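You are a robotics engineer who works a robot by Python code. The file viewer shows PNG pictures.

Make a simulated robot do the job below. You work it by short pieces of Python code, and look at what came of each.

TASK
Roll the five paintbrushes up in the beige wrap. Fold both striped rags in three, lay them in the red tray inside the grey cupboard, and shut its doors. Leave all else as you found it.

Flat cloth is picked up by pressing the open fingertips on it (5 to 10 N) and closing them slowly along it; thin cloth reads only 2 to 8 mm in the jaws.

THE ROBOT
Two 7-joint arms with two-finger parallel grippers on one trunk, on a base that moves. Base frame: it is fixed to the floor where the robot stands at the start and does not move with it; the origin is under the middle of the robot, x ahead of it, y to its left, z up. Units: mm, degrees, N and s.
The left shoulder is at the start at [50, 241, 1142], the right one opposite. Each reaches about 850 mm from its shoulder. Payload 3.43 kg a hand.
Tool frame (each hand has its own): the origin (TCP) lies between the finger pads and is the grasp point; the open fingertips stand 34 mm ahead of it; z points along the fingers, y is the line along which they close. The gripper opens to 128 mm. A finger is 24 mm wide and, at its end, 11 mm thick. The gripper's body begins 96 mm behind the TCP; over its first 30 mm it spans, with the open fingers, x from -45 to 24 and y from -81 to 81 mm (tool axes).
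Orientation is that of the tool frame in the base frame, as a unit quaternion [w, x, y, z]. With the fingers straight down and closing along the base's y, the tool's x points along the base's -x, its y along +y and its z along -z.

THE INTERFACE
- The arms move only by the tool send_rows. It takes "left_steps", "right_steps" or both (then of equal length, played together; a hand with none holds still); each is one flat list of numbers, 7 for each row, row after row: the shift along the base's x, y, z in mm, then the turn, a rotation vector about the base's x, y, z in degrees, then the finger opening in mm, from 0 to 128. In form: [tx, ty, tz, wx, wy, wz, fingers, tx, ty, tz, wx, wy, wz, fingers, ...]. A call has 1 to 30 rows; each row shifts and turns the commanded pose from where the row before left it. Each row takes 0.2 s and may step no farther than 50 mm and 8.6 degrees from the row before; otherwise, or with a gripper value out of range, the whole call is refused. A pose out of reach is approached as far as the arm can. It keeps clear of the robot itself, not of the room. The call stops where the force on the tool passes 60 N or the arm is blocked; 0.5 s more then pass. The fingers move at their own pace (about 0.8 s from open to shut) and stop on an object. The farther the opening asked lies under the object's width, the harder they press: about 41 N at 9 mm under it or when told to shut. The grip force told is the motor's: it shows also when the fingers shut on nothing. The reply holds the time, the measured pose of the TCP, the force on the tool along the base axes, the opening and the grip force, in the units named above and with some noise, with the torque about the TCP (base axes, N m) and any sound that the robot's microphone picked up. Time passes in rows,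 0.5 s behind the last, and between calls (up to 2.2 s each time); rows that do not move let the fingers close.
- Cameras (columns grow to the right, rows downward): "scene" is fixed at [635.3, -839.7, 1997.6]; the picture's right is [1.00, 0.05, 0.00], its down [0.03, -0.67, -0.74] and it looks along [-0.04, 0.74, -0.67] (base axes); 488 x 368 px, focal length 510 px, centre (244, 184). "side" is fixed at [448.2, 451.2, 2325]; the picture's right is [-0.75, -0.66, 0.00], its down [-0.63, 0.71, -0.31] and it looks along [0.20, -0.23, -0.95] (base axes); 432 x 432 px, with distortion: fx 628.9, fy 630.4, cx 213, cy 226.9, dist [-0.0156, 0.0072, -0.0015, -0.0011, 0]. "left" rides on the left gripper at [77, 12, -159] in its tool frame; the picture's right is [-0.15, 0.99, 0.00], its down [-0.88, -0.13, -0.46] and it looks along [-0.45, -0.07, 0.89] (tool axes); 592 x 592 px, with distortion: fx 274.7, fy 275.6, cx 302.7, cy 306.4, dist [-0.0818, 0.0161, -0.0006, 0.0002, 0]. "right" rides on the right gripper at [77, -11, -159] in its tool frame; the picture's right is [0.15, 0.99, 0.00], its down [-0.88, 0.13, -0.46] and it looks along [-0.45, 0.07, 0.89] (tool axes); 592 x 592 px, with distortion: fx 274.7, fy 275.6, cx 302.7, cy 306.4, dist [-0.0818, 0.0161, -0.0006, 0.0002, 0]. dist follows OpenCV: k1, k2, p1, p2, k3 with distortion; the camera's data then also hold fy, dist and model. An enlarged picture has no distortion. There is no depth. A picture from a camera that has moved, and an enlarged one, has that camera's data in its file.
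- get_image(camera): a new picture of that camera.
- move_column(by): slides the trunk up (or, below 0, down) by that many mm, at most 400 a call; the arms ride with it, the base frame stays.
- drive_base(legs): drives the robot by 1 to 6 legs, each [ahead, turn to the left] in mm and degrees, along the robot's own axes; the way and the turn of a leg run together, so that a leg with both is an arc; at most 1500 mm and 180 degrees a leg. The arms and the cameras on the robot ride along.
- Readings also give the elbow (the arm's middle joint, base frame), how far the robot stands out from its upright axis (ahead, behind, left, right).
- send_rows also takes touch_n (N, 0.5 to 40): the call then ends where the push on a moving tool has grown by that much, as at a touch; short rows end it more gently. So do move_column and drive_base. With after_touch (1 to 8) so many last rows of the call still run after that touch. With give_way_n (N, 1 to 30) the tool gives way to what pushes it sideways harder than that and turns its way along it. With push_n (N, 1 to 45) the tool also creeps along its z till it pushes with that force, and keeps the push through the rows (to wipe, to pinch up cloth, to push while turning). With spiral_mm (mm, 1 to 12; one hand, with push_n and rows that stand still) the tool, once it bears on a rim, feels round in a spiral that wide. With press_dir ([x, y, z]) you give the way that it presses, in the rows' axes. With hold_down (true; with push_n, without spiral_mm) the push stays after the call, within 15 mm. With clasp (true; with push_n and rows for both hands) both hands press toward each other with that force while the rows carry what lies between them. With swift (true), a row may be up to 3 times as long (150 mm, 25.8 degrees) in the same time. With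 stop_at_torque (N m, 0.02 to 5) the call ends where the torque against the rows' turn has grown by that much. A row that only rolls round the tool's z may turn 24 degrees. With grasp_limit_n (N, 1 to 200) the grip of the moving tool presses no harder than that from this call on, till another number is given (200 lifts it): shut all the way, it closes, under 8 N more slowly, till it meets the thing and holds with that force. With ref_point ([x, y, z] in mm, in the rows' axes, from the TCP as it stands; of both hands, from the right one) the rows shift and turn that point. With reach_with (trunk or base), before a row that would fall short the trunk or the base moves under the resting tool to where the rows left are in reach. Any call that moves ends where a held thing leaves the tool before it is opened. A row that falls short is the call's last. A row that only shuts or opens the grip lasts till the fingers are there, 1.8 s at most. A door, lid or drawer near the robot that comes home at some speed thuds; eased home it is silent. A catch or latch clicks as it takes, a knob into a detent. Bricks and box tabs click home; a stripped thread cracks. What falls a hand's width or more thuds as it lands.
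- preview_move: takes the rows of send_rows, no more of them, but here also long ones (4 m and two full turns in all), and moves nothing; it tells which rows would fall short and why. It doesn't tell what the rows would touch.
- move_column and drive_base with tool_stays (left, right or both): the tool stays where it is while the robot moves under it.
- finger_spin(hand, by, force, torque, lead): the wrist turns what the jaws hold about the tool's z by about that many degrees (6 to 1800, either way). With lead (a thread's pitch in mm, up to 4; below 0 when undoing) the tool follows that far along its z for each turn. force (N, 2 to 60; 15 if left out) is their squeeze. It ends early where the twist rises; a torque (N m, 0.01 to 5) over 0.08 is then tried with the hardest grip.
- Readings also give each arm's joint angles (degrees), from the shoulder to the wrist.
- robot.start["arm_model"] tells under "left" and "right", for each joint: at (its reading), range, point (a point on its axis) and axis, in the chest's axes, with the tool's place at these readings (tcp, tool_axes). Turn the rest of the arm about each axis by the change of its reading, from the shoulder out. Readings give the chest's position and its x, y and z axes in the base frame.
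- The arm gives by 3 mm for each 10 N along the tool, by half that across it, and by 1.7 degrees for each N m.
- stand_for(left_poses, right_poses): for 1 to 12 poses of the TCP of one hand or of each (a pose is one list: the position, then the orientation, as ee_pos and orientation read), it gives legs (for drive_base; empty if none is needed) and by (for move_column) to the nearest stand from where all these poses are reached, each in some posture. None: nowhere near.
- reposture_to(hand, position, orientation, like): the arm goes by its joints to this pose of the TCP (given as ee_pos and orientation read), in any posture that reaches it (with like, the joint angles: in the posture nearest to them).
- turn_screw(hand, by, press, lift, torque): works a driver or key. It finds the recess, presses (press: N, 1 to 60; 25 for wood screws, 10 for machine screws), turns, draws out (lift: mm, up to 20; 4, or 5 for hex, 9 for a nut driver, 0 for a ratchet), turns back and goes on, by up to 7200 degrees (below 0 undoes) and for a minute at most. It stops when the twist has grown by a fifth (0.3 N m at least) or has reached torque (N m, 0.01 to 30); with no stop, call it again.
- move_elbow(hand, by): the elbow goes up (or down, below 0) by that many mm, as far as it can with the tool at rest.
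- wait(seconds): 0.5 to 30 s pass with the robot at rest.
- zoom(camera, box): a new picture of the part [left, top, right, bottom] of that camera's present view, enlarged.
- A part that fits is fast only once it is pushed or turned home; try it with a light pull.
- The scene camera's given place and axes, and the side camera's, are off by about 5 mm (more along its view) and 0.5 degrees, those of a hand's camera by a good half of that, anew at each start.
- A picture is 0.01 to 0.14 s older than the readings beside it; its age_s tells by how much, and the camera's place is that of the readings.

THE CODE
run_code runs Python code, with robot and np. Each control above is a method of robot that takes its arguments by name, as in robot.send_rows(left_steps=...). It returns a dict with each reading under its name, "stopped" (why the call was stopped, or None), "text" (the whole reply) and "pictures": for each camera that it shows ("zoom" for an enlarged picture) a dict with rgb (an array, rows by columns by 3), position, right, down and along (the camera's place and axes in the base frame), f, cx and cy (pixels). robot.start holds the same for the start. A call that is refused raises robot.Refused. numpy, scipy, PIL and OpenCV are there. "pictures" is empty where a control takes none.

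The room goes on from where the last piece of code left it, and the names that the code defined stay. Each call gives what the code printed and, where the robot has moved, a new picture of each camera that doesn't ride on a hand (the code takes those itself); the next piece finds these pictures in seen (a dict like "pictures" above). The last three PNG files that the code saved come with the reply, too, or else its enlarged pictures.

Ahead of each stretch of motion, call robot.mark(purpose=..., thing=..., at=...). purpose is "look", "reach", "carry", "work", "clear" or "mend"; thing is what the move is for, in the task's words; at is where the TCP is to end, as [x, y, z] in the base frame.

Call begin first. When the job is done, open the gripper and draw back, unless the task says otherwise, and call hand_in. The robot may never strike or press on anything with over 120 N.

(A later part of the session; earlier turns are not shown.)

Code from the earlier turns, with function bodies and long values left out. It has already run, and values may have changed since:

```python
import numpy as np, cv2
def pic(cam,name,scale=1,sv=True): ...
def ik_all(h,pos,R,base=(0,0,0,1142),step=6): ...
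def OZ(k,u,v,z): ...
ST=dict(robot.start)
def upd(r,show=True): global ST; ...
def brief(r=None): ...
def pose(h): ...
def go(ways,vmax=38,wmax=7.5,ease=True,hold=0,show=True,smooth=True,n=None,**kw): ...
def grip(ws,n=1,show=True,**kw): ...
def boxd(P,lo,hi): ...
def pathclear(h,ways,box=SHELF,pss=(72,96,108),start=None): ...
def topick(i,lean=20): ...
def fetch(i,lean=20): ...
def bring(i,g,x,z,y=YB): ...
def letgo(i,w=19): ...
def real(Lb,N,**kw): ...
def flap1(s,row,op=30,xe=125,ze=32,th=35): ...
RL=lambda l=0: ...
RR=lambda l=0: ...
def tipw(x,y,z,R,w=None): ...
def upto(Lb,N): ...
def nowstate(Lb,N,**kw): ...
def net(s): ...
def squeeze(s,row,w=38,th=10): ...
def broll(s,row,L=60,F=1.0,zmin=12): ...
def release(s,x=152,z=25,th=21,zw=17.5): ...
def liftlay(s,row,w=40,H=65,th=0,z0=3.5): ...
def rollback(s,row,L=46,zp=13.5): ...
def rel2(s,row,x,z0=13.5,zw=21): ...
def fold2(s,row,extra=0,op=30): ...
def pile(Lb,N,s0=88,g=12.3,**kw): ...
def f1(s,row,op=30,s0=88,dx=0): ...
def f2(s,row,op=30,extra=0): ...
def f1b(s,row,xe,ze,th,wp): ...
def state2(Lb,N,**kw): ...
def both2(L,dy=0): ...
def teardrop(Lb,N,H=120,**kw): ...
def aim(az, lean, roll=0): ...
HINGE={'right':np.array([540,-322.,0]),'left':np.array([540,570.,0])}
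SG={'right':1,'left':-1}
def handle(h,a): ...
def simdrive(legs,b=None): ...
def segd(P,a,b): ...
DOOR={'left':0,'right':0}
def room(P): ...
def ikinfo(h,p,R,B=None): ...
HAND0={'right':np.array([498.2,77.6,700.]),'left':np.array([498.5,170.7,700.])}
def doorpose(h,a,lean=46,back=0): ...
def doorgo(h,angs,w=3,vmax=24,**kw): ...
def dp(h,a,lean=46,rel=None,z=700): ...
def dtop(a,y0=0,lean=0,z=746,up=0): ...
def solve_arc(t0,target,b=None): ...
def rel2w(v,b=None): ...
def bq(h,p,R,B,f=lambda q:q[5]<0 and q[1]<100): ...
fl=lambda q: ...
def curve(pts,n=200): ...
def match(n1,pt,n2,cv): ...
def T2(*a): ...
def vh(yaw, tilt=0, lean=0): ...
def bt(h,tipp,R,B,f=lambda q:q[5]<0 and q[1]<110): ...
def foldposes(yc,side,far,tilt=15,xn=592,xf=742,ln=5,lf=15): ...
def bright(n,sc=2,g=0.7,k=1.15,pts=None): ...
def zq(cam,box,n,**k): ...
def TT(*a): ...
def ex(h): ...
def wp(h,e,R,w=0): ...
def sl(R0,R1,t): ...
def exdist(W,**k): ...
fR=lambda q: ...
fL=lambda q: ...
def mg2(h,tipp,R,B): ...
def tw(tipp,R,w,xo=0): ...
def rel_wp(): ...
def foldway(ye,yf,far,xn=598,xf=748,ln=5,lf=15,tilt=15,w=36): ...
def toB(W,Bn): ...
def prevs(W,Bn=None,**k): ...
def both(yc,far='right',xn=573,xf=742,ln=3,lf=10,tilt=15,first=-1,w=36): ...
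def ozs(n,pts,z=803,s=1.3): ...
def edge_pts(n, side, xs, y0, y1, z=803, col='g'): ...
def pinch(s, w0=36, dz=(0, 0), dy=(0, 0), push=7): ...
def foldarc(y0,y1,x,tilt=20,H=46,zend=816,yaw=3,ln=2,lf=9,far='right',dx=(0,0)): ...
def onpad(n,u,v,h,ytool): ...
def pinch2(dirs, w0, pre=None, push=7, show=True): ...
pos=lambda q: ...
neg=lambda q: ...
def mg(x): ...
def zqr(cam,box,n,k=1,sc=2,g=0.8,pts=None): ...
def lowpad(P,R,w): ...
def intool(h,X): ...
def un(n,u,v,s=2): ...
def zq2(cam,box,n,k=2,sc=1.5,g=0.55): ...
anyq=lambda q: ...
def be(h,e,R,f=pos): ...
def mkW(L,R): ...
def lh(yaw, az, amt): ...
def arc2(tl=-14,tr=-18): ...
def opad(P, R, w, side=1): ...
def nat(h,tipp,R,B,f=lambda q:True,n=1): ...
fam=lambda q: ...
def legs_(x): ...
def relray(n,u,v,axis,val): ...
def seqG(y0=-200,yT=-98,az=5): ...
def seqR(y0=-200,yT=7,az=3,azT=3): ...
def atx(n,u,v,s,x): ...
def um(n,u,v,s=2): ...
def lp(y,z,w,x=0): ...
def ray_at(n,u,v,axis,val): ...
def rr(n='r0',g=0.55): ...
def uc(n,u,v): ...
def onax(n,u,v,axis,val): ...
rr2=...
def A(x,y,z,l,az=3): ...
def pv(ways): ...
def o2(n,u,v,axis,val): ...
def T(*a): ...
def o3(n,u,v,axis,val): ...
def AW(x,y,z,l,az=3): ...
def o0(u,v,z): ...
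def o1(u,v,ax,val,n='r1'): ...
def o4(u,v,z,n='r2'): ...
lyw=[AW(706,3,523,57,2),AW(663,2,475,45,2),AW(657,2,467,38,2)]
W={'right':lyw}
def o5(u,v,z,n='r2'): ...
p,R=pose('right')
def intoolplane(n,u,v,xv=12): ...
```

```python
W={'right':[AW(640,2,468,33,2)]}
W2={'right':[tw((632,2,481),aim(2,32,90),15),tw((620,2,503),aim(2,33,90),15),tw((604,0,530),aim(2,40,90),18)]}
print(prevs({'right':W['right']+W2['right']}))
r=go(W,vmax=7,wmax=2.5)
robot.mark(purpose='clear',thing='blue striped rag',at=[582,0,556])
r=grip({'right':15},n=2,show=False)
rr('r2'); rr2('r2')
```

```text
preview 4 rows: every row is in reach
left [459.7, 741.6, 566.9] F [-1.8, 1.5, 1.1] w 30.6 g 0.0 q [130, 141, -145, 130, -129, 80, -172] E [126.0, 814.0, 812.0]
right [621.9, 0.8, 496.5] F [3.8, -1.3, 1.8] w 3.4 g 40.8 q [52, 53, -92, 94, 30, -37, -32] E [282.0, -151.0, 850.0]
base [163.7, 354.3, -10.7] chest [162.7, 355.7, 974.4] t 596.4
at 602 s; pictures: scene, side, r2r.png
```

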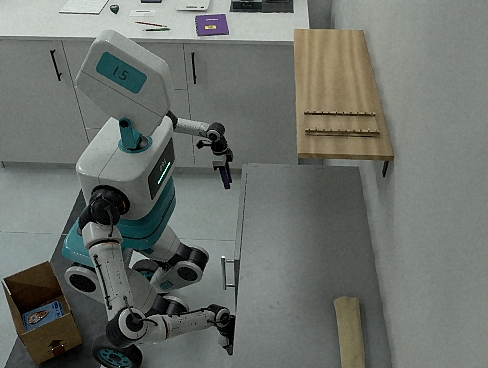

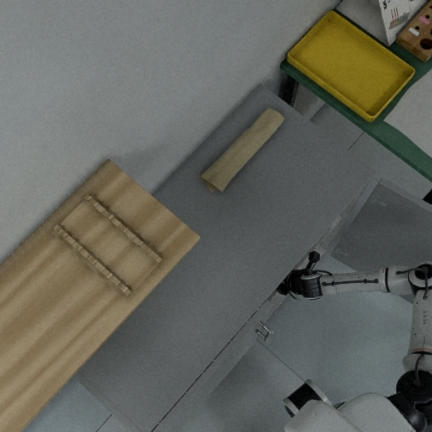

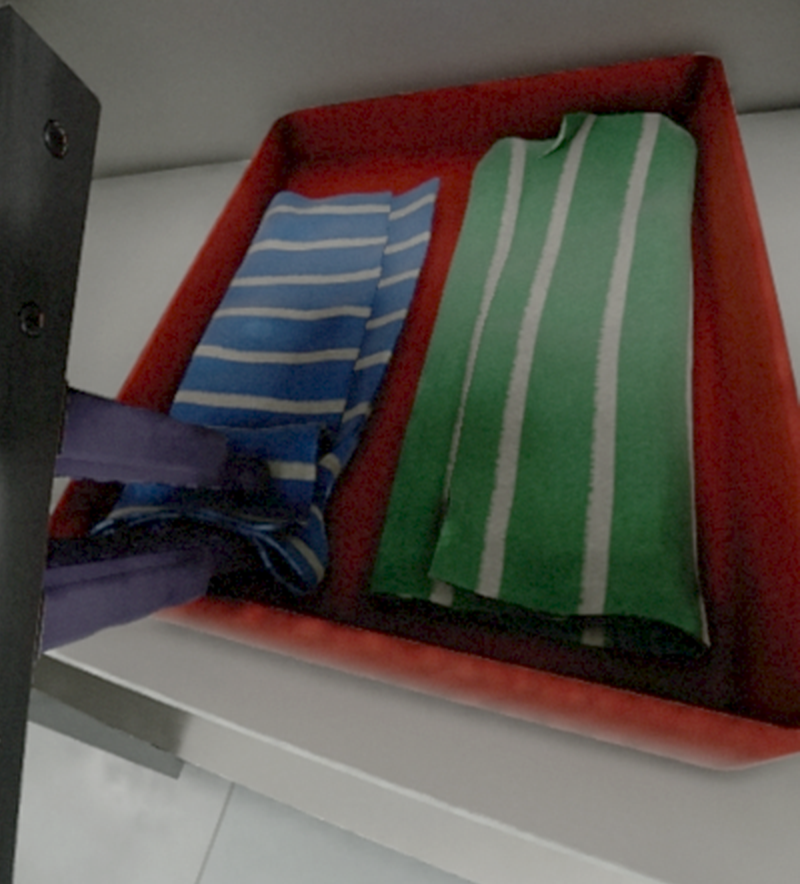

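```python
zqr('right',(225,190,375,340),'a',k=-1,sc=2,g=0.5)
print('far',o5(440,180,454),o5(278,193,454),'stripes',[o5(u,v,456)[0] for u,v in ((330,212),(320,246),(300,280),(290,316),(275,355),(260,403))])
brief()
```

```text
far [884.4 -31.2 454. ] [882.9  66.8 454. ] stripes [np.float64(853.5), np.float64(820.1), np.float64(790.4), np.float64(761.7), np.float64(733.9), np.float64(703.3)]
left [459.7, 741.5, 566.9] F [-2.0, 1.8, 0.9] w 30.6 g 0.2 q [130, 141, -145, 130, -129, 80, -172] E [126.0, 814.0, 812.0]
right [622.2, 0.8, 495.6] F [2.0, -1.4, -0.5] w 15.6 g 0.0 q [53, 53, -93, 94, 32, -38, -33] E [283.0, -151.0, 850.0]
base [163.7, 354.3, -10.7] chest [162.8, 355.6, 974.4] t 601.7
at 602 s; pictures: ab.png
```

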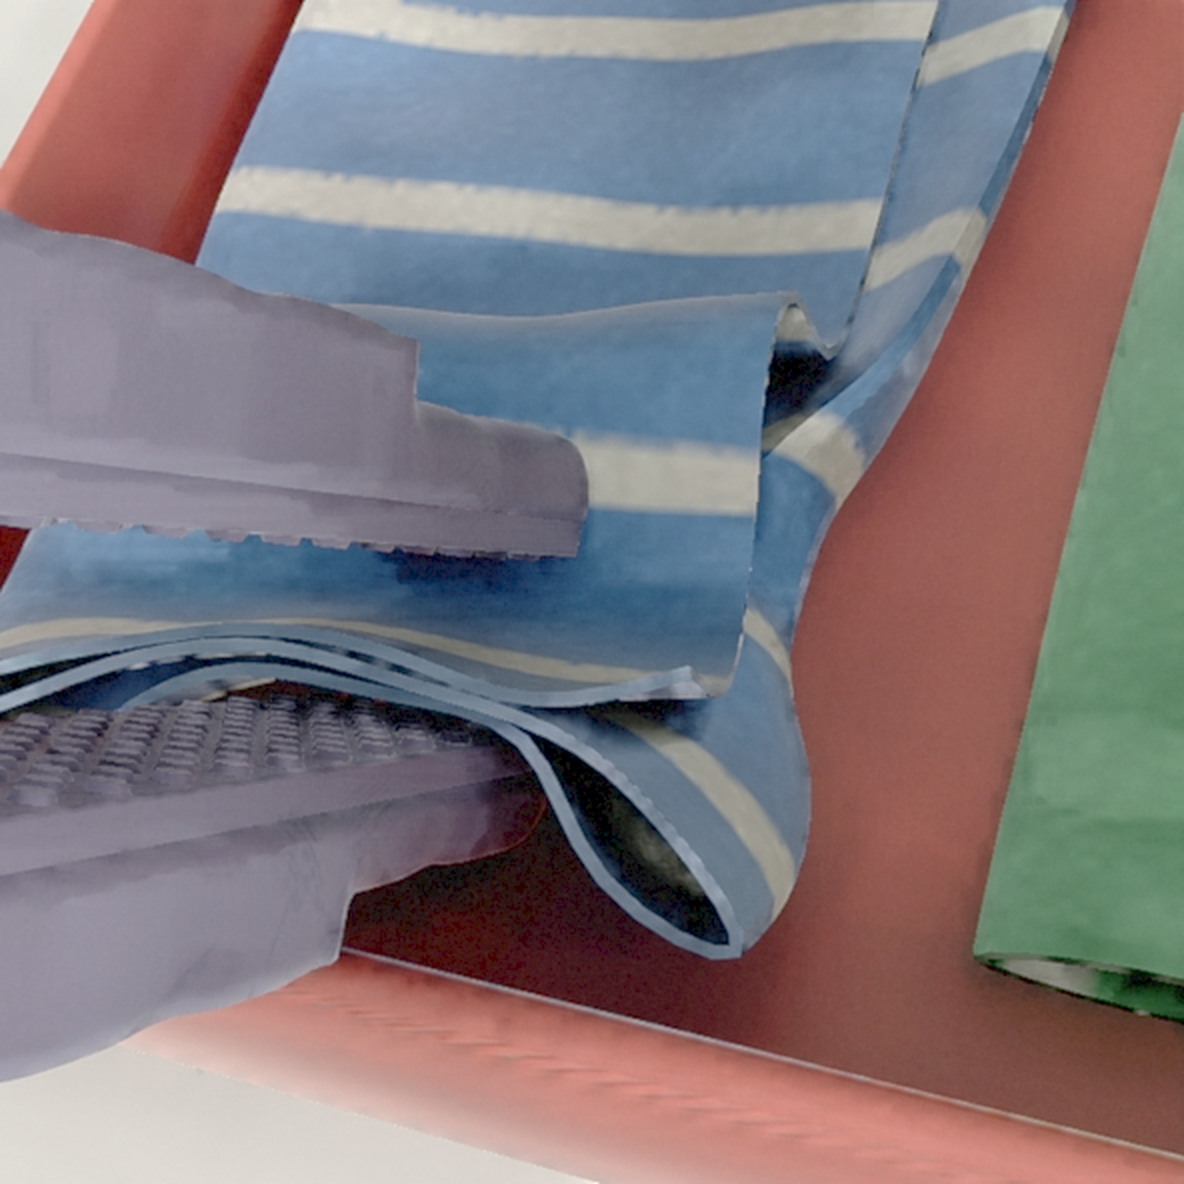

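```python
print(prevs(W2))
r=go(W2,vmax=8,wmax=3)
rr('r2'); rr2('r2')
zqr('right',(225,190,415,380),'a',k=-1,sc=2,g=0.5)
```

```text
preview 4 rows: every row is in reach
left [459.7, 741.5, 566.9] F [-2.0, 1.7, 1.1] w 30.6 g 0.0 q [130, 141, -145, 130, -129, 80, -172] E [126.0, 814.0, 812.0]
right [581.1, 0.1, 556.6] F [3.1, -1.9, -1.5] w 18.4 g 0.0 q [48, 65, -88, 113, 16, -41, -21] E [226.0, -179.0, 875.0]
base [163.7, 354.3, -10.7] chest [162.8, 355.7, 974.4] t 604.3
at 604 s; pictures: scene, side, r2r.png, ab.png
```

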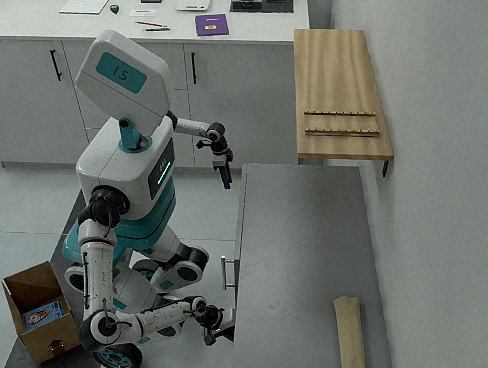

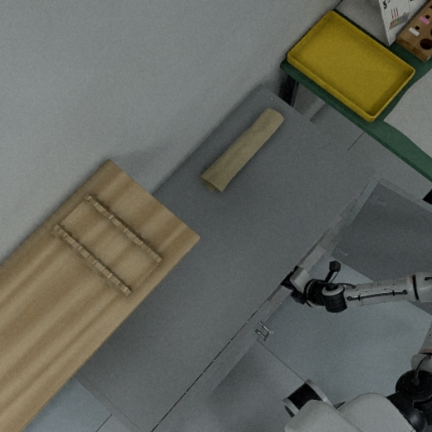

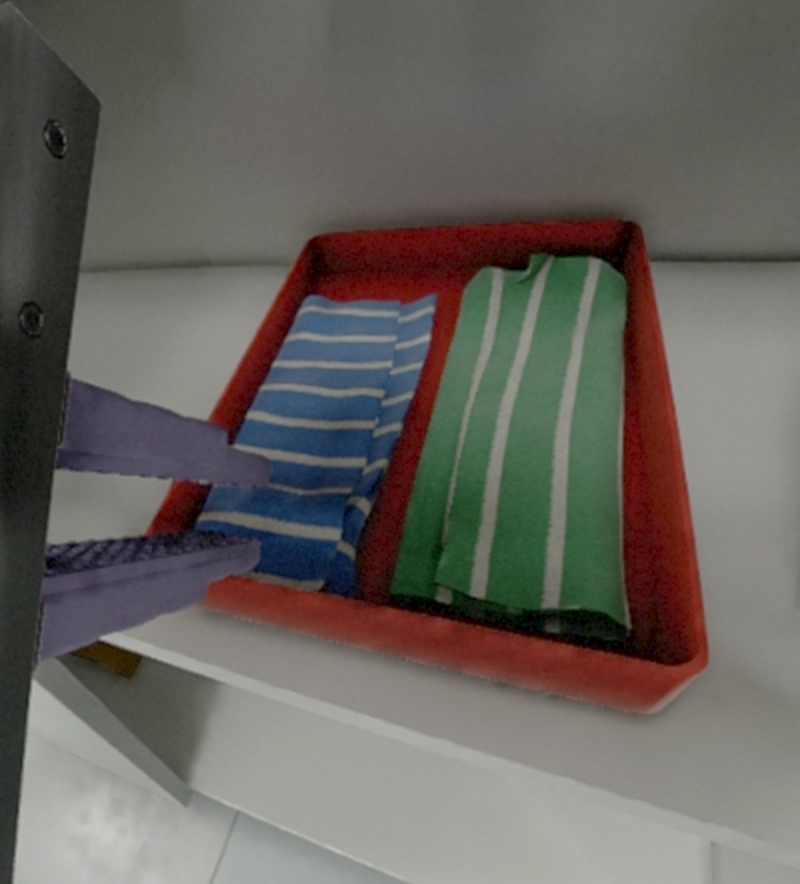

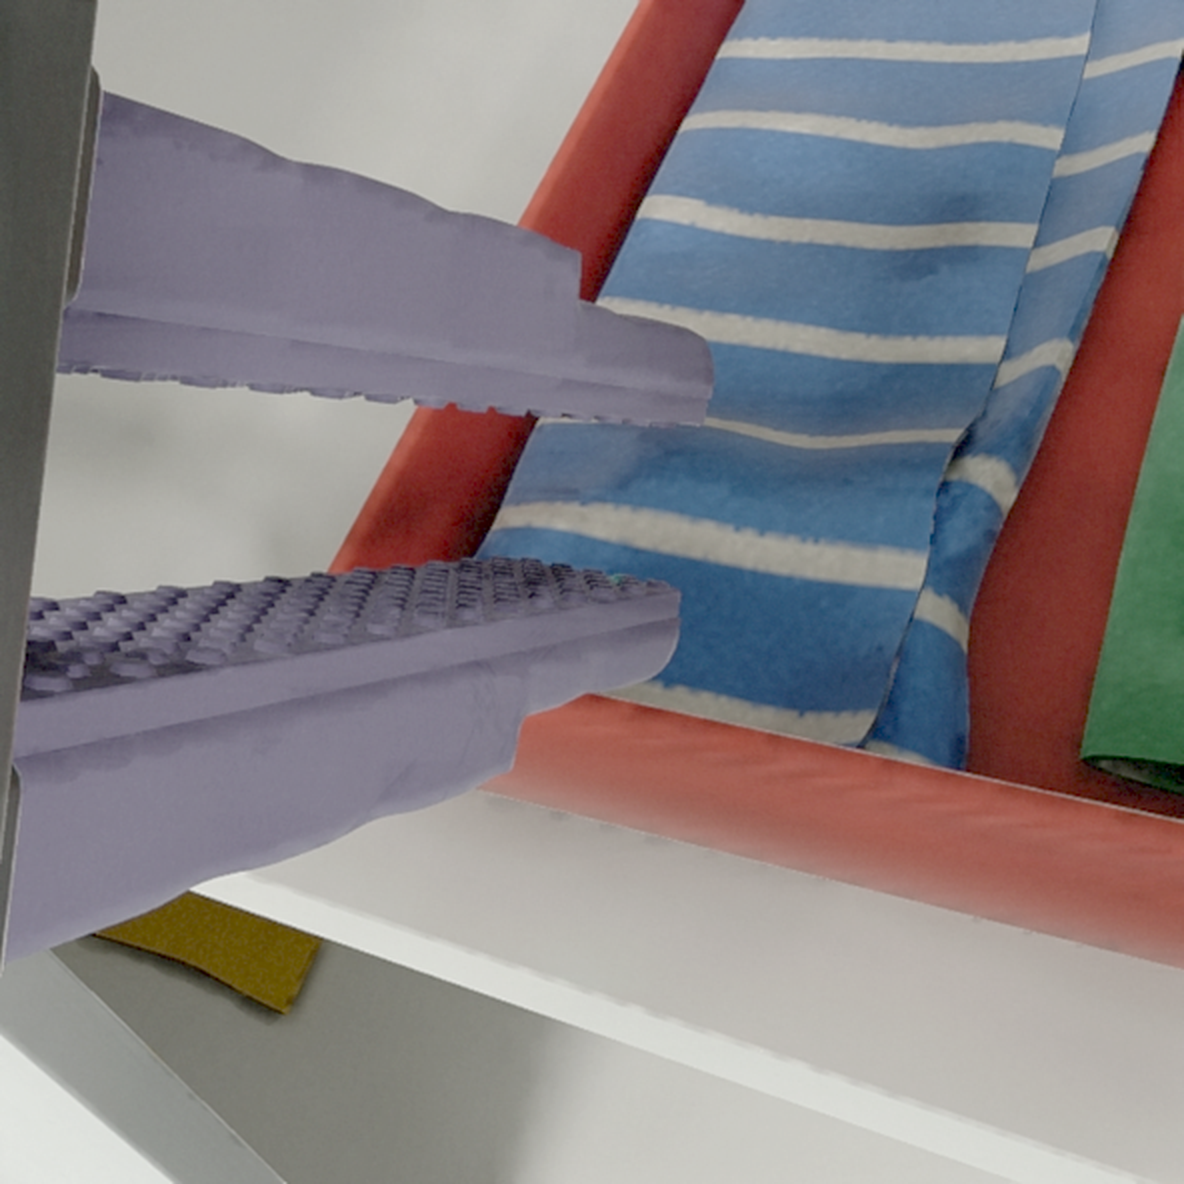

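```python
print('yellow thing',[o3('a',290,1010,2,z) for z in (0,100)])
print(HINGE,HAND0,SG)
print(robot.start['arm_model']['right'].keys() if isinstance(robot.start['arm_model']['right'],dict) else '')
am=robot.start['arm_model']['right']
try: print([j['range'] for j in am['joints']])
except Exception as e: print(am)
for a in (100,80,60,45,30,15,0): print(a,np.round(handle('right',a)))
print(ST.keys())
```

```text
yellow thing [array([672.1, 300.5,   0. ]), array([645.8, 245.1, 100. ])]
{'right': array([ 535., -322.,    0.]), 'left': array([535., 570.,   0.])} {'right': array([498.2,  77.6, 700. ]), 'left': array([498.5, 170.7, 700. ])} {'right': 1, 'left': -1}
dict_keys(['at', 'range', 'point', 'axis', 'slides', 'tcp', 'tool_axes'])
{'at': [159.44, 1.39, -109.13, 57.17, -21.99, 115.12, -120.2], 'range': [[-66.0, 170.0], [-23.0, 147.0], [-147.0, 147.0], [2.0, 144.0], [-164.0, 164.0], [-115.0, 115.0], [-172.0, 172.0]], 'point': [[50.0, -176.8, 0.0], [50.0, -241.2, 0.0], [82.7, -243.4, 87.1], [165.1, -229.8, 288.3], [211.3, -165.5, 346.2], [304.1, -6.3, 433.7], [304.2, -6.1, 378.7]], 'axis': [[0.0, -1.0, 0.0], [0.9363, 0.0, -0.3512], [0.3511, -0.0243, 0.936], [-0.8818, 0.3276, 0.3393], [0.4549, 0.7805, 0.4288], [-0.8642, 0.5031, 0.0011], [0.0014, 0.0046, -1.0]], 'slides': [False, False, False, False, False, False, False], 'tcp': [304.4, -5.2, 197.7], 'tool_axes': [[-1.0, 0.0001, -0.0014], [0.0001, 1.0, 0.0046], [0.0014, 0.0046, -1.0]]}
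100 [ 148. -428.  700.]
80 [ 135. -289.  700.]
60 [ 171. -154.  700.]
45 [226. -65. 700.]
30 [303.   6. 700.]
15 [396.  54. 700.]
0 [498.  78. 700.]
dict_keys(['stopped', 'text', 't', 'left_ee_pos', 'left_orientation', 'left_wrist_force', 'left_moment', 'left_width', 'left_grip_force', 'left_joint angles', 'left_elbow', 'right_ee_pos', 'right_orientation', 'right_wrist_force', 'right_moment', 'right_width', 'right_grip_force', 'right_joint angles', 'right_elbow', 'trunk travel left (down, up)', 'robot x, y, heading', 'stands out', 'chest position', 'chest axes', 'pictures', 'arm_model', "left joints allow a turn about the tool's z of", 'left_mean force', 'right_mean force', 'stopped in row 7 (left hand)', "right joints allow a turn about the tool's z of", 'stopped in row 6 (left hand)', 'stops so far', 'stopped in leg 2', 'right hand out of reach, approached as far as the arm can', 'heard', 'left hand out of reach, approached as far as the arm can'])
at 604 s; pictures: none, as the robot has not moved
```

```python
print(ST['trunk travel left (down, up)'],ST['stands out'])
for hd in (-10.7,-22,-35):
  for zc in (1142,1200,1260):
    for y0 in (0,180):
        res=[]
        for a in (100,85,70,55,40,25,10,0):
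            p,R=dtop(a,y0,z=744)
            b=bq('right',p,R,(163.7,354.3,hd,zc),lambda q:q[5]<0 and q[1]<147)
            res.append(None if b is None else (b[0],b[1][6]))
        print(hd,zc,y0,res)
```

```text
[-146.0, 255.0] [520.0, 280.0, 510.0, 580.0]
-10.7 1142 0 [(32, 139), (32, 134), (29, 137), (11, 40), (1, 79), (3, -9), (17, 37), (30, 53)]
-10.7 1142 180 [(34, -40), (33, 39), (29, -43), (11, -140), (1, -101), (3, -167), (17, -143), (30, -127)]
-10.7 1200 0 [(26, 146), (29, 140), (37, -85), (19, 40), (10, -84), (12, -18), (25, 34), (37, 51)]
-10.7 1200 180 [(38, 10), (34, 35), (37, 95), (19, -140), (10, 96), (12, -157), (25, -146), (37, -129)]
-10.7 1260 0 [(16, 155), (26, -145), (46, -76), (29, -2), (21, -75), (23, -26), (34, 31), (46, 52)]
-10.7 1260 180 [(22, -24), (33, 32), (46, 104), (27, 79), (21, 105), (23, -149), (34, -134), (44, -126)]
-22 1142 0 [(27, 145), (44, -125), (31, -87), (13, 146), (6, -42), (11, 3), (26, 39), (41, 51)]
-22 1142 180 [(50, 19), (44, 55), (31, 93), (13, -34), (6, 138), (11, -159), (26, -141), (41, -129)]
-22 1200 0 [(22, 150), (43, -128), (38, -81), (21, -79), (14, -51), (19, 0), (33, 37), (44, 48)]
-22 1200 180 [(40, 15), (52, 52), (38, 99), (21, 101), (14, 129), (19, -149), (33, -137), (40, -131)]
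-22 1260 0 [(9, 163), (42, -129), (32, -114), (31, -37), (24, -54), (29, -3), (43, 38), (46, 43)]
-22 1260 180 [(16, -17), (56, 49), (32, 66), (29, 98), (24, 126), (25, -146), (35, -136), (39, -133)]
-35 1142 0 [(15, 156), (50, -121), (36, -89), (20, -61), (14, -29), (21, 12), (38, 38), (39, 40)]
-35 1142 180 [(39, -24), (51, 59), (36, 91), (20, 119), (14, 151), (18, -153), (31, -141), (34, -138)]
-35 1200 0 [(7, 164), (49, -123), (43, -91), (27, -64), (22, -32), (28, 9), (43, 35), (37, 37)]
-35 1200 180 [(24, -16), (59, 57), (43, 89), (27, 116), (22, 148), (18, -153), (30, -142), (32, -140)]
-35 1260 0 [None, (45, -127), (52, -91), (36, -66), (32, -35), (38, 6), (46, 30), (34, 30)]
-35 1260 180 [None, (63, 53), (52, 89), (36, 114), (29, 141), (18, 153), (28, -144), (29, -143)]
at 604 s; pictures: none, as the robot has not moved
```

```python
Rw=aim(4,26,90)
W={'right':[(np.array([530,-25,590.]),aim(3,35,90),25),(np.array([470,-85,630.]),Rw,35)]}
print(prevs(W))
B2=(163.7,354.3,-10.7,1205)
for a in (100,90,80,70,60,50,40,30,20,10,0):
    p,R=dtop(a,0,z=744)
    s=[x for x in ik_all('right',p,R,B2) if x['q'][5]<0 and x['q'][1]<120 and x['m']>5]
    print(a,[(int(x['ps']),int(x['m']),int(x['q'][4]),int(x['q'][5]),int(x['q'][6])) for x in s[::3]])
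print([ (int(x['ps']),np.round(x['q']).astype(int).tolist()) for x in ik_all('right',*pose('right'),(163.7,354.3,-10.7,974)) if abs(x['q'][0]-48)<6 and x['q'][5]<0])
```

```text
preview 6 rows: every row is in reach
100 [(-108, 7, -97, -62, 143), (-90, 17, -81, -68, 144), (-72, 25, -64, -75, 146), (-54, 22, -49, -81, 149), (-36, 16, -32, -85, 155), (-18, 10, -16, -88, 161)]
90 [(-168, 6, -157, -29, 161), (-156, 6, -138, -33, 149), (-138, 7, -115, -41, 139), (-120, 11, -97, -51, 135), (-102, 17, -83, -62, 135), (-84, 24, -69, -72, 138), (-66, 29, -56, -82, 142), (-48, 22, -42, -90, 149), (-30, 13, -26, -96, 158), (30, 5, 26, -96, -166), (48, 14, 42, -90, -157), (66, 21, 56, -82, -150), (84, 16, 69, -72, -146), (108, 6, 87, -59, -143), (126, 6, 103, -48, -144), (144, 14, 122, -38, -150), (162, 8, 147, -31, -163)]
80 [(-168, 17, -142, -17, 154), (-162, 12, -129, -20, 145), (-144, 11, -104, -31, 131), (-126, 12, -89, -44, 129), (-108, 15, -78, -57, 130), (-90, 21, -67, -70, 135), (-72, 28, -56, -81, 141), (-54, 22, -44, -91, 149), (-36, 12, -31, -99, 159), (18, 10, 16, -104, -161), (36, 15, 31, -99, -149), (54, 23, 44, -91, -139), (72, 17, 56, -81, -130), (90, 5, 67, -70, -124), (138, 16, 99, -36, -119), (156, 34, 118, -23, -128)]
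70 [(-174, 23, -103, -5, 123), (-168, 21, -94, -9, 117), (-156, 13, -86, -19, 117), (-144, 10, -81, -29, 119), (-126, 10, -75, -43, 124), (-108, 13, -68, -57, 130), (-90, 19, -60, -70, 137), (-72, 25, -52, -82, 145), (-54, 16, -41, -93, 155), (0, 5, 0, -109, -163), (18, 7, 15, -107, -148), (36, 12, 29, -102, -134), (54, 21, 41, -93, -122), (72, 14, 52, -82, -112), (132, 13, 77, -38, -89), (150, 27, 84, -24, -85), (168, 37, 94, -9, -84)]
60 [(-180, 22, 0, -11, 30), (-174, 23, -21, -12, 55), (-162, 8, -47, -18, 88), (-144, 5, -58, -31, 110), (-126, 6, -60, -44, 123), (-108, 10, -57, -58, 133), (-90, 15, -53, -71, 143), (-72, 18, -46, -83, 153), (-54, 6, -37, -94, 165), (-6, 5, -4, -109, -155), (18, 6, 14, -108, -132), (36, 12, 27, -102, -117), (54, 20, 37, -94, -104), (72, 12, 46, -83, -92), (138, 14, 60, -35, -54), (156, 25, 53, -22, -36), (174, 8, 21, -12, 5)]
50 [(-180, 11, 0, -23, 50), (-102, 8, -46, -64, 149), (-84, 10, -43, -76, 161), (12, 7, 8, -107, -118), (30, 11, 20, -103, -101), (48, 16, 30, -96, -86), (66, 14, 38, -86, -73), (84, 5, 43, -76, -60), (144, 16, 41, -36, -13), (162, 10, 26, -27, 12), (168, 16, 19, -25, 24)]
40 [(6, 5, 3, -104, -95), (24, 11, 14, -102, -78), (42, 11, 23, -96, -62), (60, 11, 31, -88, -47), (78, 11, 36, -79, -33), (96, 7, 39, -69, -19), (144, 11, 32, -41, 23)]
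30 [(-6, 6, -3, -105, -72), (12, 10, 7, -104, -55), (30, 11, 17, -100, -38), (48, 11, 26, -94, -23), (66, 11, 33, -86, -8), (84, 11, 38, -76, 4), (102, 11, 40, -65, 18), (120, 11, 39, -54, 33)]
20 [(-12, 7, -8, -107, -50), (6, 7, 4, -107, -33), (24, 10, 16, -104, -16), (42, 16, 27, -98, 0), (60, 16, 35, -90, 13), (78, 16, 42, -79, 25), (96, 16, 46, -68, 37), (114, 16, 48, -56, 50)]
10 [(-18, 6, -14, -108, -35), (6, 5, 4, -109, -13), (24, 8, 18, -106, 2), (42, 14, 31, -100, 16), (60, 24, 41, -90, 29), (78, 25, 49, -79, 40), (96, 25, 55, -67, 50), (114, 16, 59, -53, 60)]
0 [(-18, 7, -15, -107, -20), (0, 5, 0, -109, -5), (18, 7, 15, -107, 9), (36, 12, 29, -102, 23), (54, 21, 42, -93, 35), (72, 32, 52, -82, 45), (90, 38, 61, -70, 53), (108, 27, 68, -57, 60), (126, 7, 75, -43, 66)]
[(96, [45, 65, -85, 113, 16, -42, -23])]
at 604 s; pictures: scene, side
```

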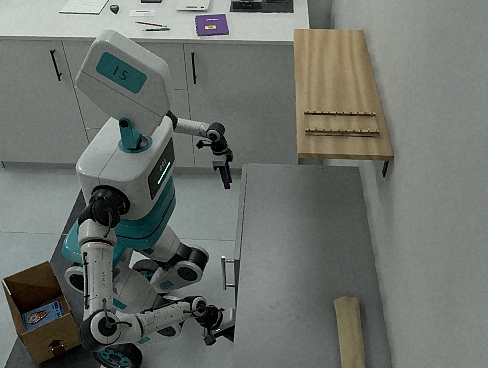

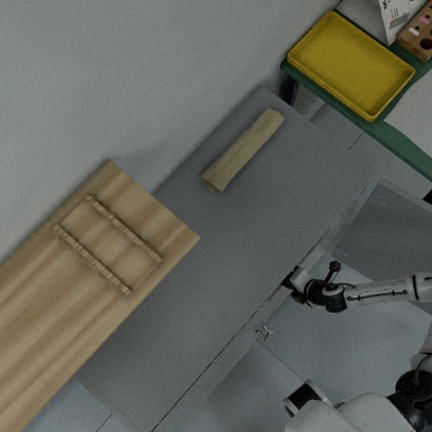

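```python
for hd in (-10.7,-20,-35):
 for zc in (1142,1180,1220):
  for dl in (0,-9):
    p,R=dtop(100,dl,z=744)
    s=[x for x in ik_all('right',p,R,(163.7,354.3,hd,zc),step=3) if x['q'][5]<0 and x['q'][6]<0 and x['ps']>-20]
    if s:
        b=max(s,key=lambda x:x['m']); print(hd,zc,dl,int(b['ps']),int(b['m']),np.round(b['q']).astype(int).tolist(),(min(x['ps'] for x in s),max(x['ps'] for x in s)))
    else: print(hd,zc,dl,None)
print(DOOR)
```

```text
-10.7 1142 0 99 9 [121, 111, -135, 55, 90, -71, -163] (np.int64(48), np.int64(144))
-10.7 1142 -9 84 17 [-47, 64, 47, 55, 77, -78, -155] (np.int64(27), np.int64(162))
-10.7 1180 0 99 6 [-46, 68, 31, 49, 89, -68, -166] (np.int64(57), np.int64(129))
-10.7 1180 -9 99 15 [-46, 68, 31, 49, 89, -68, -157] (np.int64(30), np.int64(159))
-10.7 1220 0 99 2 [-30, 67, 15, 40, 90, -64, -170] (np.int64(75), np.int64(123))
-10.7 1220 -9 99 11 [-30, 67, 15, 40, 90, -64, -161] (np.int64(36), np.int64(153))
-20 1142 0 99 12 [-22, 78, 7, 54, 90, -71, -159] (np.int64(39), np.int64(150))
-20 1142 -9 99 21 [-22, 78, 7, 54, 90, -71, -150] (np.int64(18), np.int64(165))
-20 1180 0 99 9 [-7, 75, -10, 47, 89, -68, -162] (np.int64(45), np.int64(147))
-20 1180 -9 99 18 [-7, 75, -10, 47, 89, -68, -153] (np.int64(18), np.int64(147))
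-20 1220 0 99 5 [7, 70, -23, 38, 90, -64, -167] (np.int64(57), np.int64(138))
-20 1220 -9 99 14 [7, 70, -23, 38, 90, -64, -158] (np.int64(24), np.int64(162))
-35 1142 0 96 12 [59, 64, -73, 42, 90, -73, -160] (np.int64(30), np.int64(144))
-35 1142 -9 96 21 [59, 64, -73, 42, 90, -73, -151] (np.int64(3), np.int64(144))
-35 1180 0 96 8 [55, 59, -71, 33, 90, -70, -164] (np.int64(36), np.int64(150))
-35 1180 -9 96 17 [55, 59, -71, 33, 90, -70, -155] (np.int64(3), np.int64(150))
-35 1220 0 None
-35 1220 -9 93 6 [55, 48, -68, 12, 90, -67, -166] (np.int64(6), np.int64(162))
{'left': 0, 'right': 100}
at 604 s; pictures: none, as the robot has not moved
```

```python
W={'right':[(np.array([530,-25,590.]),aim(3,35,90),25),(np.array([470,-85,635.]),Rw,35)]}
B2=(163.7,354.3,-10.7,1195)
dz=np.array([0,0,221.])
def sw(a,z=744,w=3,dl=-5):
    p,R=dtop(a,dl,z=z); return (p,R,w)
hp=sw(100)
Wc=[(np.array([330,-240,880.]),aim(4,12,90),40),(np.array([170,-405,868.]),hp[1],40),sw(100,835,40),sw(100,744,40)]
Ws=[sw(a) for a in range(90,-1,-10)]
def tb(L): return toB({'right':L},B2)['right']
print(pv(W['right']+tb(Wc)+tb(Ws)))
```

```text
every row is in reach
at 604 s; pictures: scene, side
```

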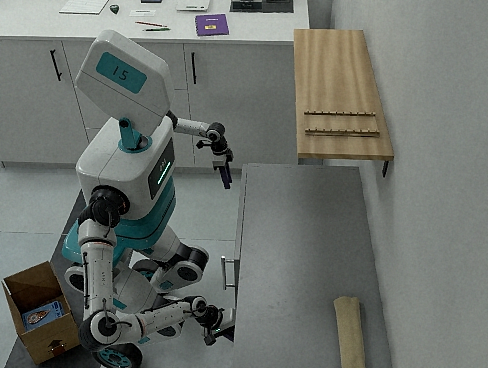

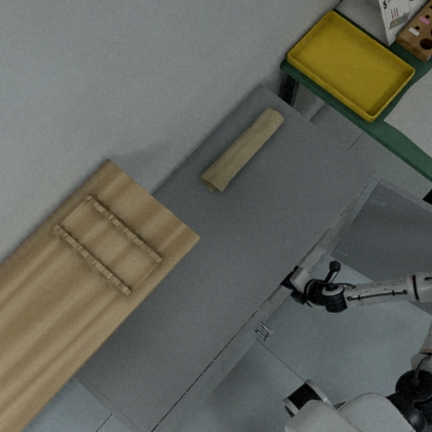

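```python
robot.mark(purpose='clear',thing='red tray',at=[470,-85,635])
r=go(W,vmax=32,wmax=6)
rr('r3'); rr2('r3',box=(384,0,1184,884))
```

```text
left [459.7, 741.5, 566.9] F [-2.0, 1.5, 1.1] w 30.6 g 0.0 q [130, 141, -145, 130, -129, 80, -172] E [126.0, 814.0, 812.0]
right [470.8, -85.8, 634.8] F [1.9, -0.6, -0.1] w 33.7 g 0.0 q [58, 93, -86, 126, 60, -42, -60] E [114.0, -197.0, 973.0]
base [163.7, 354.3, -10.7] chest [162.8, 355.6, 974.4] t 606.2
at 606 s; pictures: scene, side, r3r.png
```

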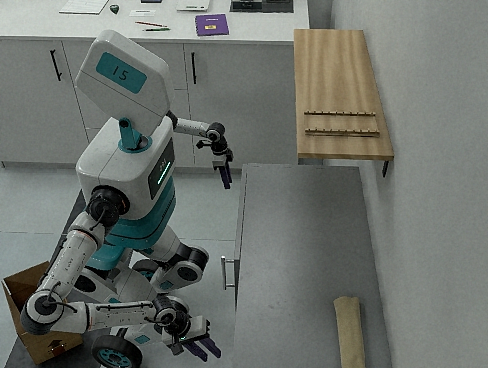

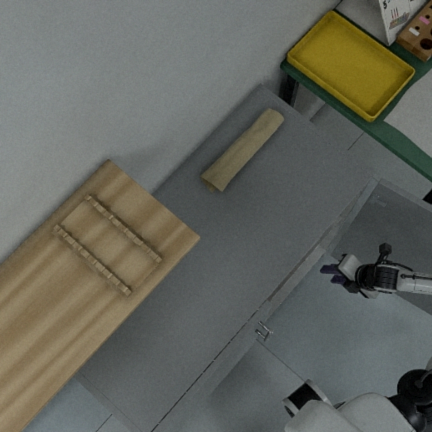

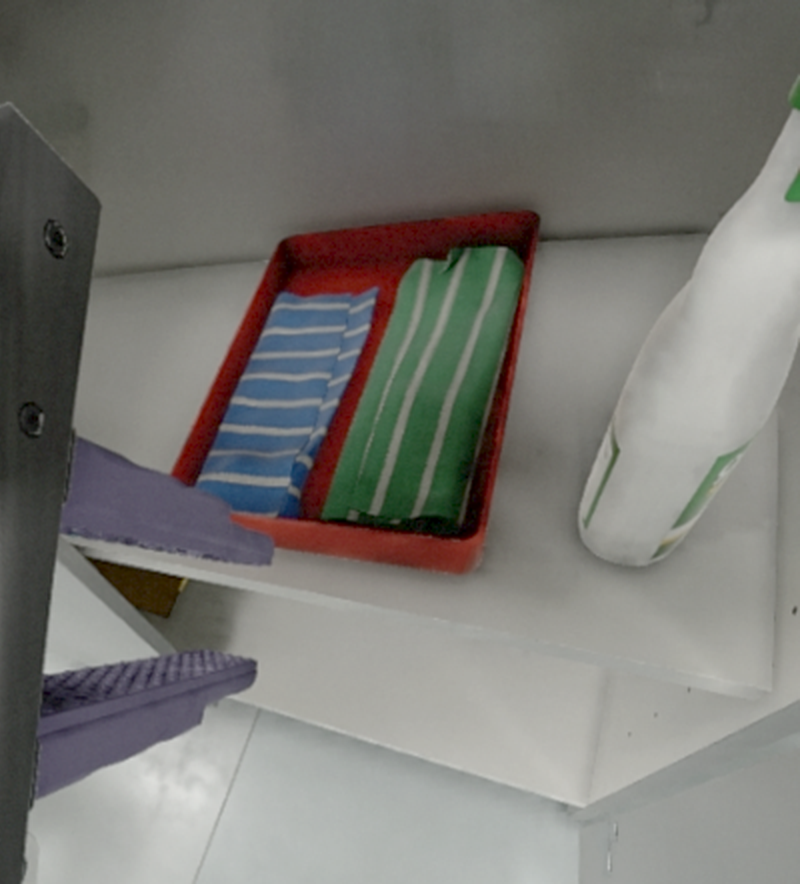

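```python
zqr('right',(100,120,295,315),'a',k=-1,sc=2,g=0.55)
```

```text
at 606 s; pictures: ab.png
```

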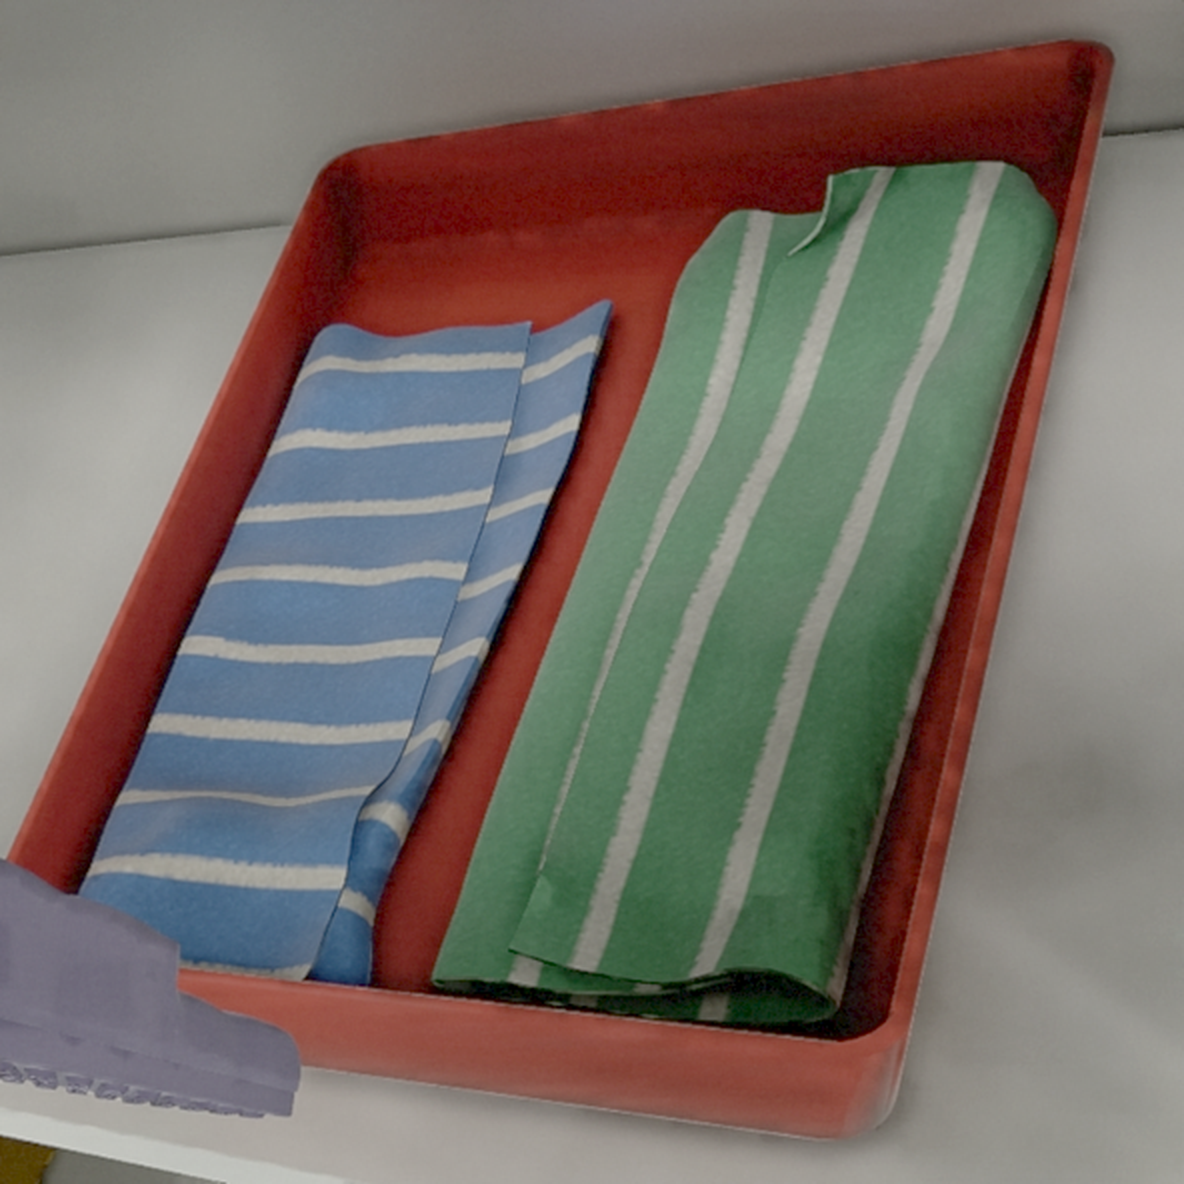

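```python
robot.mark(purpose='reach',thing='cupboard right door handle',at=[148,-428,744])
r=robot.move_column(by=221); upd(r,False); brief(r)
W={'right':Wc[:3]}
t=prevs({'right':Wc}); print(t)
if 'every row' in t and not r['stopped']:
    r=go(W,vmax=38,wmax=7)
    pic('right','h0')
```

```text
left [459.5, 741.3, 787.4] F [-2.1, 0.8, 0.5] w 30.6 g 0.0 q [129, 141, -146, 129, -129, 80, -172] E [126.0, 814.0, 1034.0]
right [470.3, -85.8, 855.0] F [1.5, -0.9, -0.6] w 33.7 g 0.0 q [61, 93, -90, 126, 59, -42, -60] E [113.0, -197.0, 1194.0]
base [163.7, 354.3, -10.7] chest [162.8, 355.6, 1195.6] t 609.4
preview 17 rows: every row is in reach
left [459.5, 741.4, 787.9] F [-1.7, 1.0, 0.6] w 30.6 g 0.2 q [129, 141, -146, 129, -129, 80, -172] E [126.0, 814.0, 1034.0]
right [148.3, -427.6, 836.7] F [1.7, 0.4, 0.8] w 40.5 g 0.0 q [64, 104, -107, 59, 120, -60, -161] E [56.0, -180.0, 1216.0]
base [163.7, 354.3, -10.7] chest [162.8, 355.6, 1196.1] t 613.3
at 613 s; pictures: scene, side, h0.png
```

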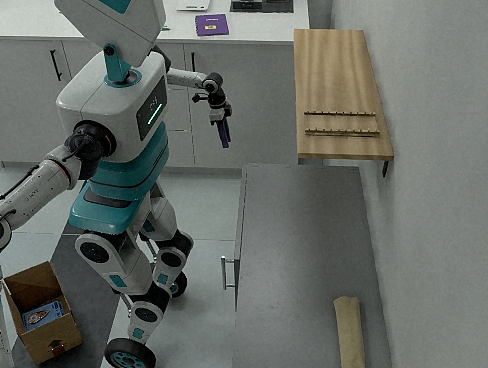

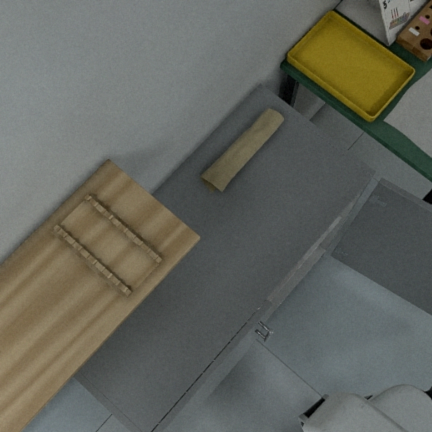

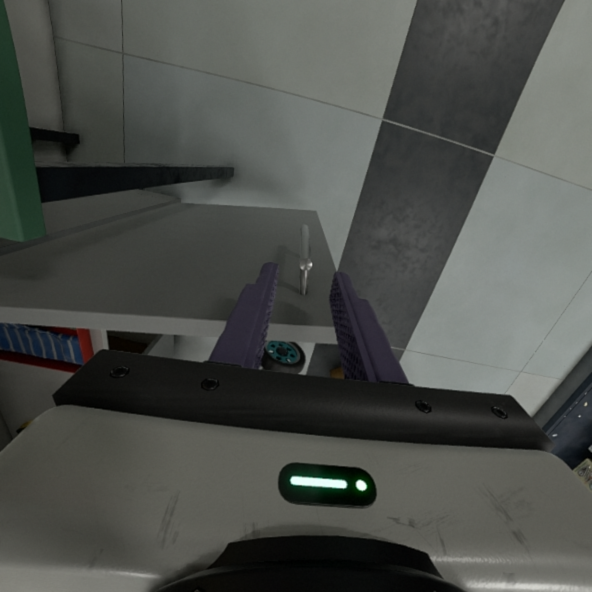

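```python
zq('right',(255,210,375,330),'a',sc=2,g=0.6)
X=ray_at('h0',306.5,265,2,753); print(X,intool('right',X))
print('door top outer edge',[ray_at('h0',u,v,2,797) for u,v in ((334,326),(200,321),(60,311))])
```

```text
[ 146.5 -425.5  753. ] [-2.2  1.6 83.7]
door top outer edge [array([ 115.4, -393.2,  797. ]), array([ 226. , -372.2,  797. ]), array([ 349.9, -352.7,  797. ])]
at 613 s; pictures: ab.png
```

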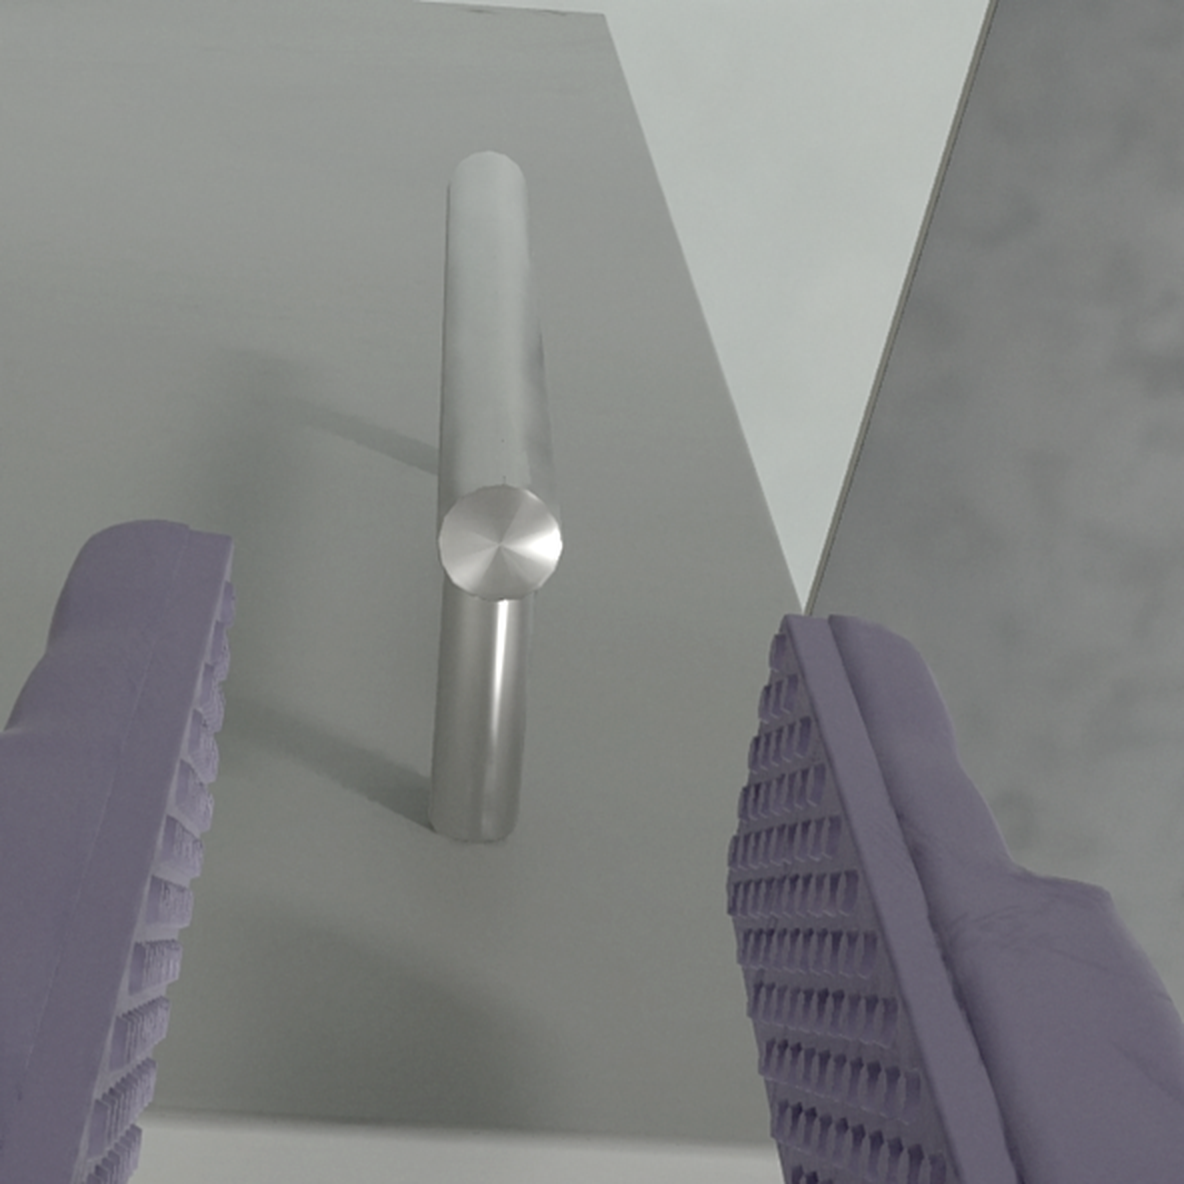

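```python
pg=np.array([147,-426.3,744.]); Rg=dtop(100,-4)[1]
W={'right':[(pg+[0,0,30],Rg,36),(pg,Rg,30)]}
print(prevs(W))
r=go(W,vmax=30,wmax=6,show=False)
if not r['stopped']: r=grip({'right':3},n=2)
else: brief(r)
def sw2(a):
    p,R=dtop(a,-4*np.clip((a-75)/25,0,1),z=744); return (p+(pg-dtop(100,0,z=744)[0])*(a/100),R,3)
Ws={'right':[sw2(a) for a in np.arange(95,4,-5)]}
print(prevs(Ws))
```

```text
preview 4 rows: right hand would fall short: row 4 (row 4: joint 3, 7 at its end (1 is at the shoulder); short by 9.0 mm and 0.0 degrees)
left [459.4, 741.3, 788.1] F [-1.6, 0.5, 0.9] w 30.6 g 0.0 q [129, 141, -145, 130, -128, 80, -172] E [126.0, 815.0, 1031.0]
right [146.3, -424.9, 752.8] F [-1.2, -0.9, 1.6] w 11.6 g 35.9 q [62, 92, -128, 49, 146, -47, -174] E [108.0, -195.0, 1180.0]
base [163.6, 354.3, -10.7] chest [162.5, 355.5, 1192.5] t 615.9
preview 19 rows: every row is in reach
at 616 s; pictures: scene, side
```

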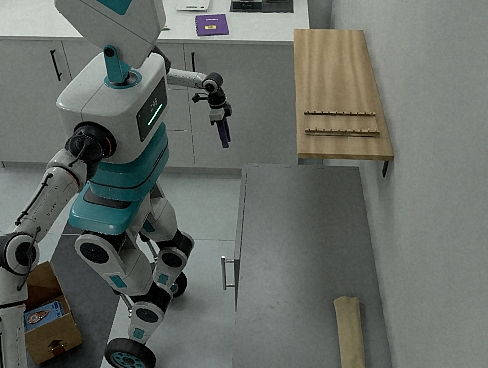

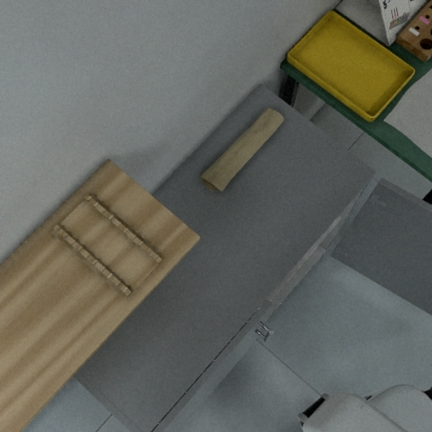

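```python
pg,Rn=pose('right')
yaw_now=np.degrees(np.arctan2(-Rn[1,0],-Rn[0,0])); print('yaw',yaw_now,Rn[:,2])
def sw2(a):
    p,R=dtop(a,(yaw_now-100)*np.clip((a-70)/30,0,1),z=pg[2]); return (p+(pg-dtop(100,0,z=pg[2])[0])*(a/100),R,3)
Ws={'right':[sw2(a) for a in np.arange(95,4,-5)]}
t=prevs(Ws); print(t)
if 'every row' in t:
    robot.mark(purpose='work',thing='cupboard right door',at=[498,78,753])
    r=go(Ws,vmax=26,wmax=5,give_way_n=12)
    zq('scene',(190,230,290,330),'b',sc=2)
```

```text
yaw 96.00002943624699 [ 0. -0. -1.]
preview 19 rows: every row is in reach
left [459.7, 741.3, 787.8] F [-1.5, 0.5, 0.8] w 30.6 g 0.0 q [129, 141, -145, 130, -128, 80, -172] E [126.0, 815.0, 1031.0]
right [464.9, 72.9, 753.6] F [2.6, -3.6, 1.0] w 11.6 g 35.2 q [58, 53, -92, 114, 60, -74, 51] E [293.0, -153.0, 1084.0]
base [163.7, 354.3, -10.7] chest [163.2, 355.4, 1192.4] t 621.7
at 622 s; pictures: scene, side, bb.png
```

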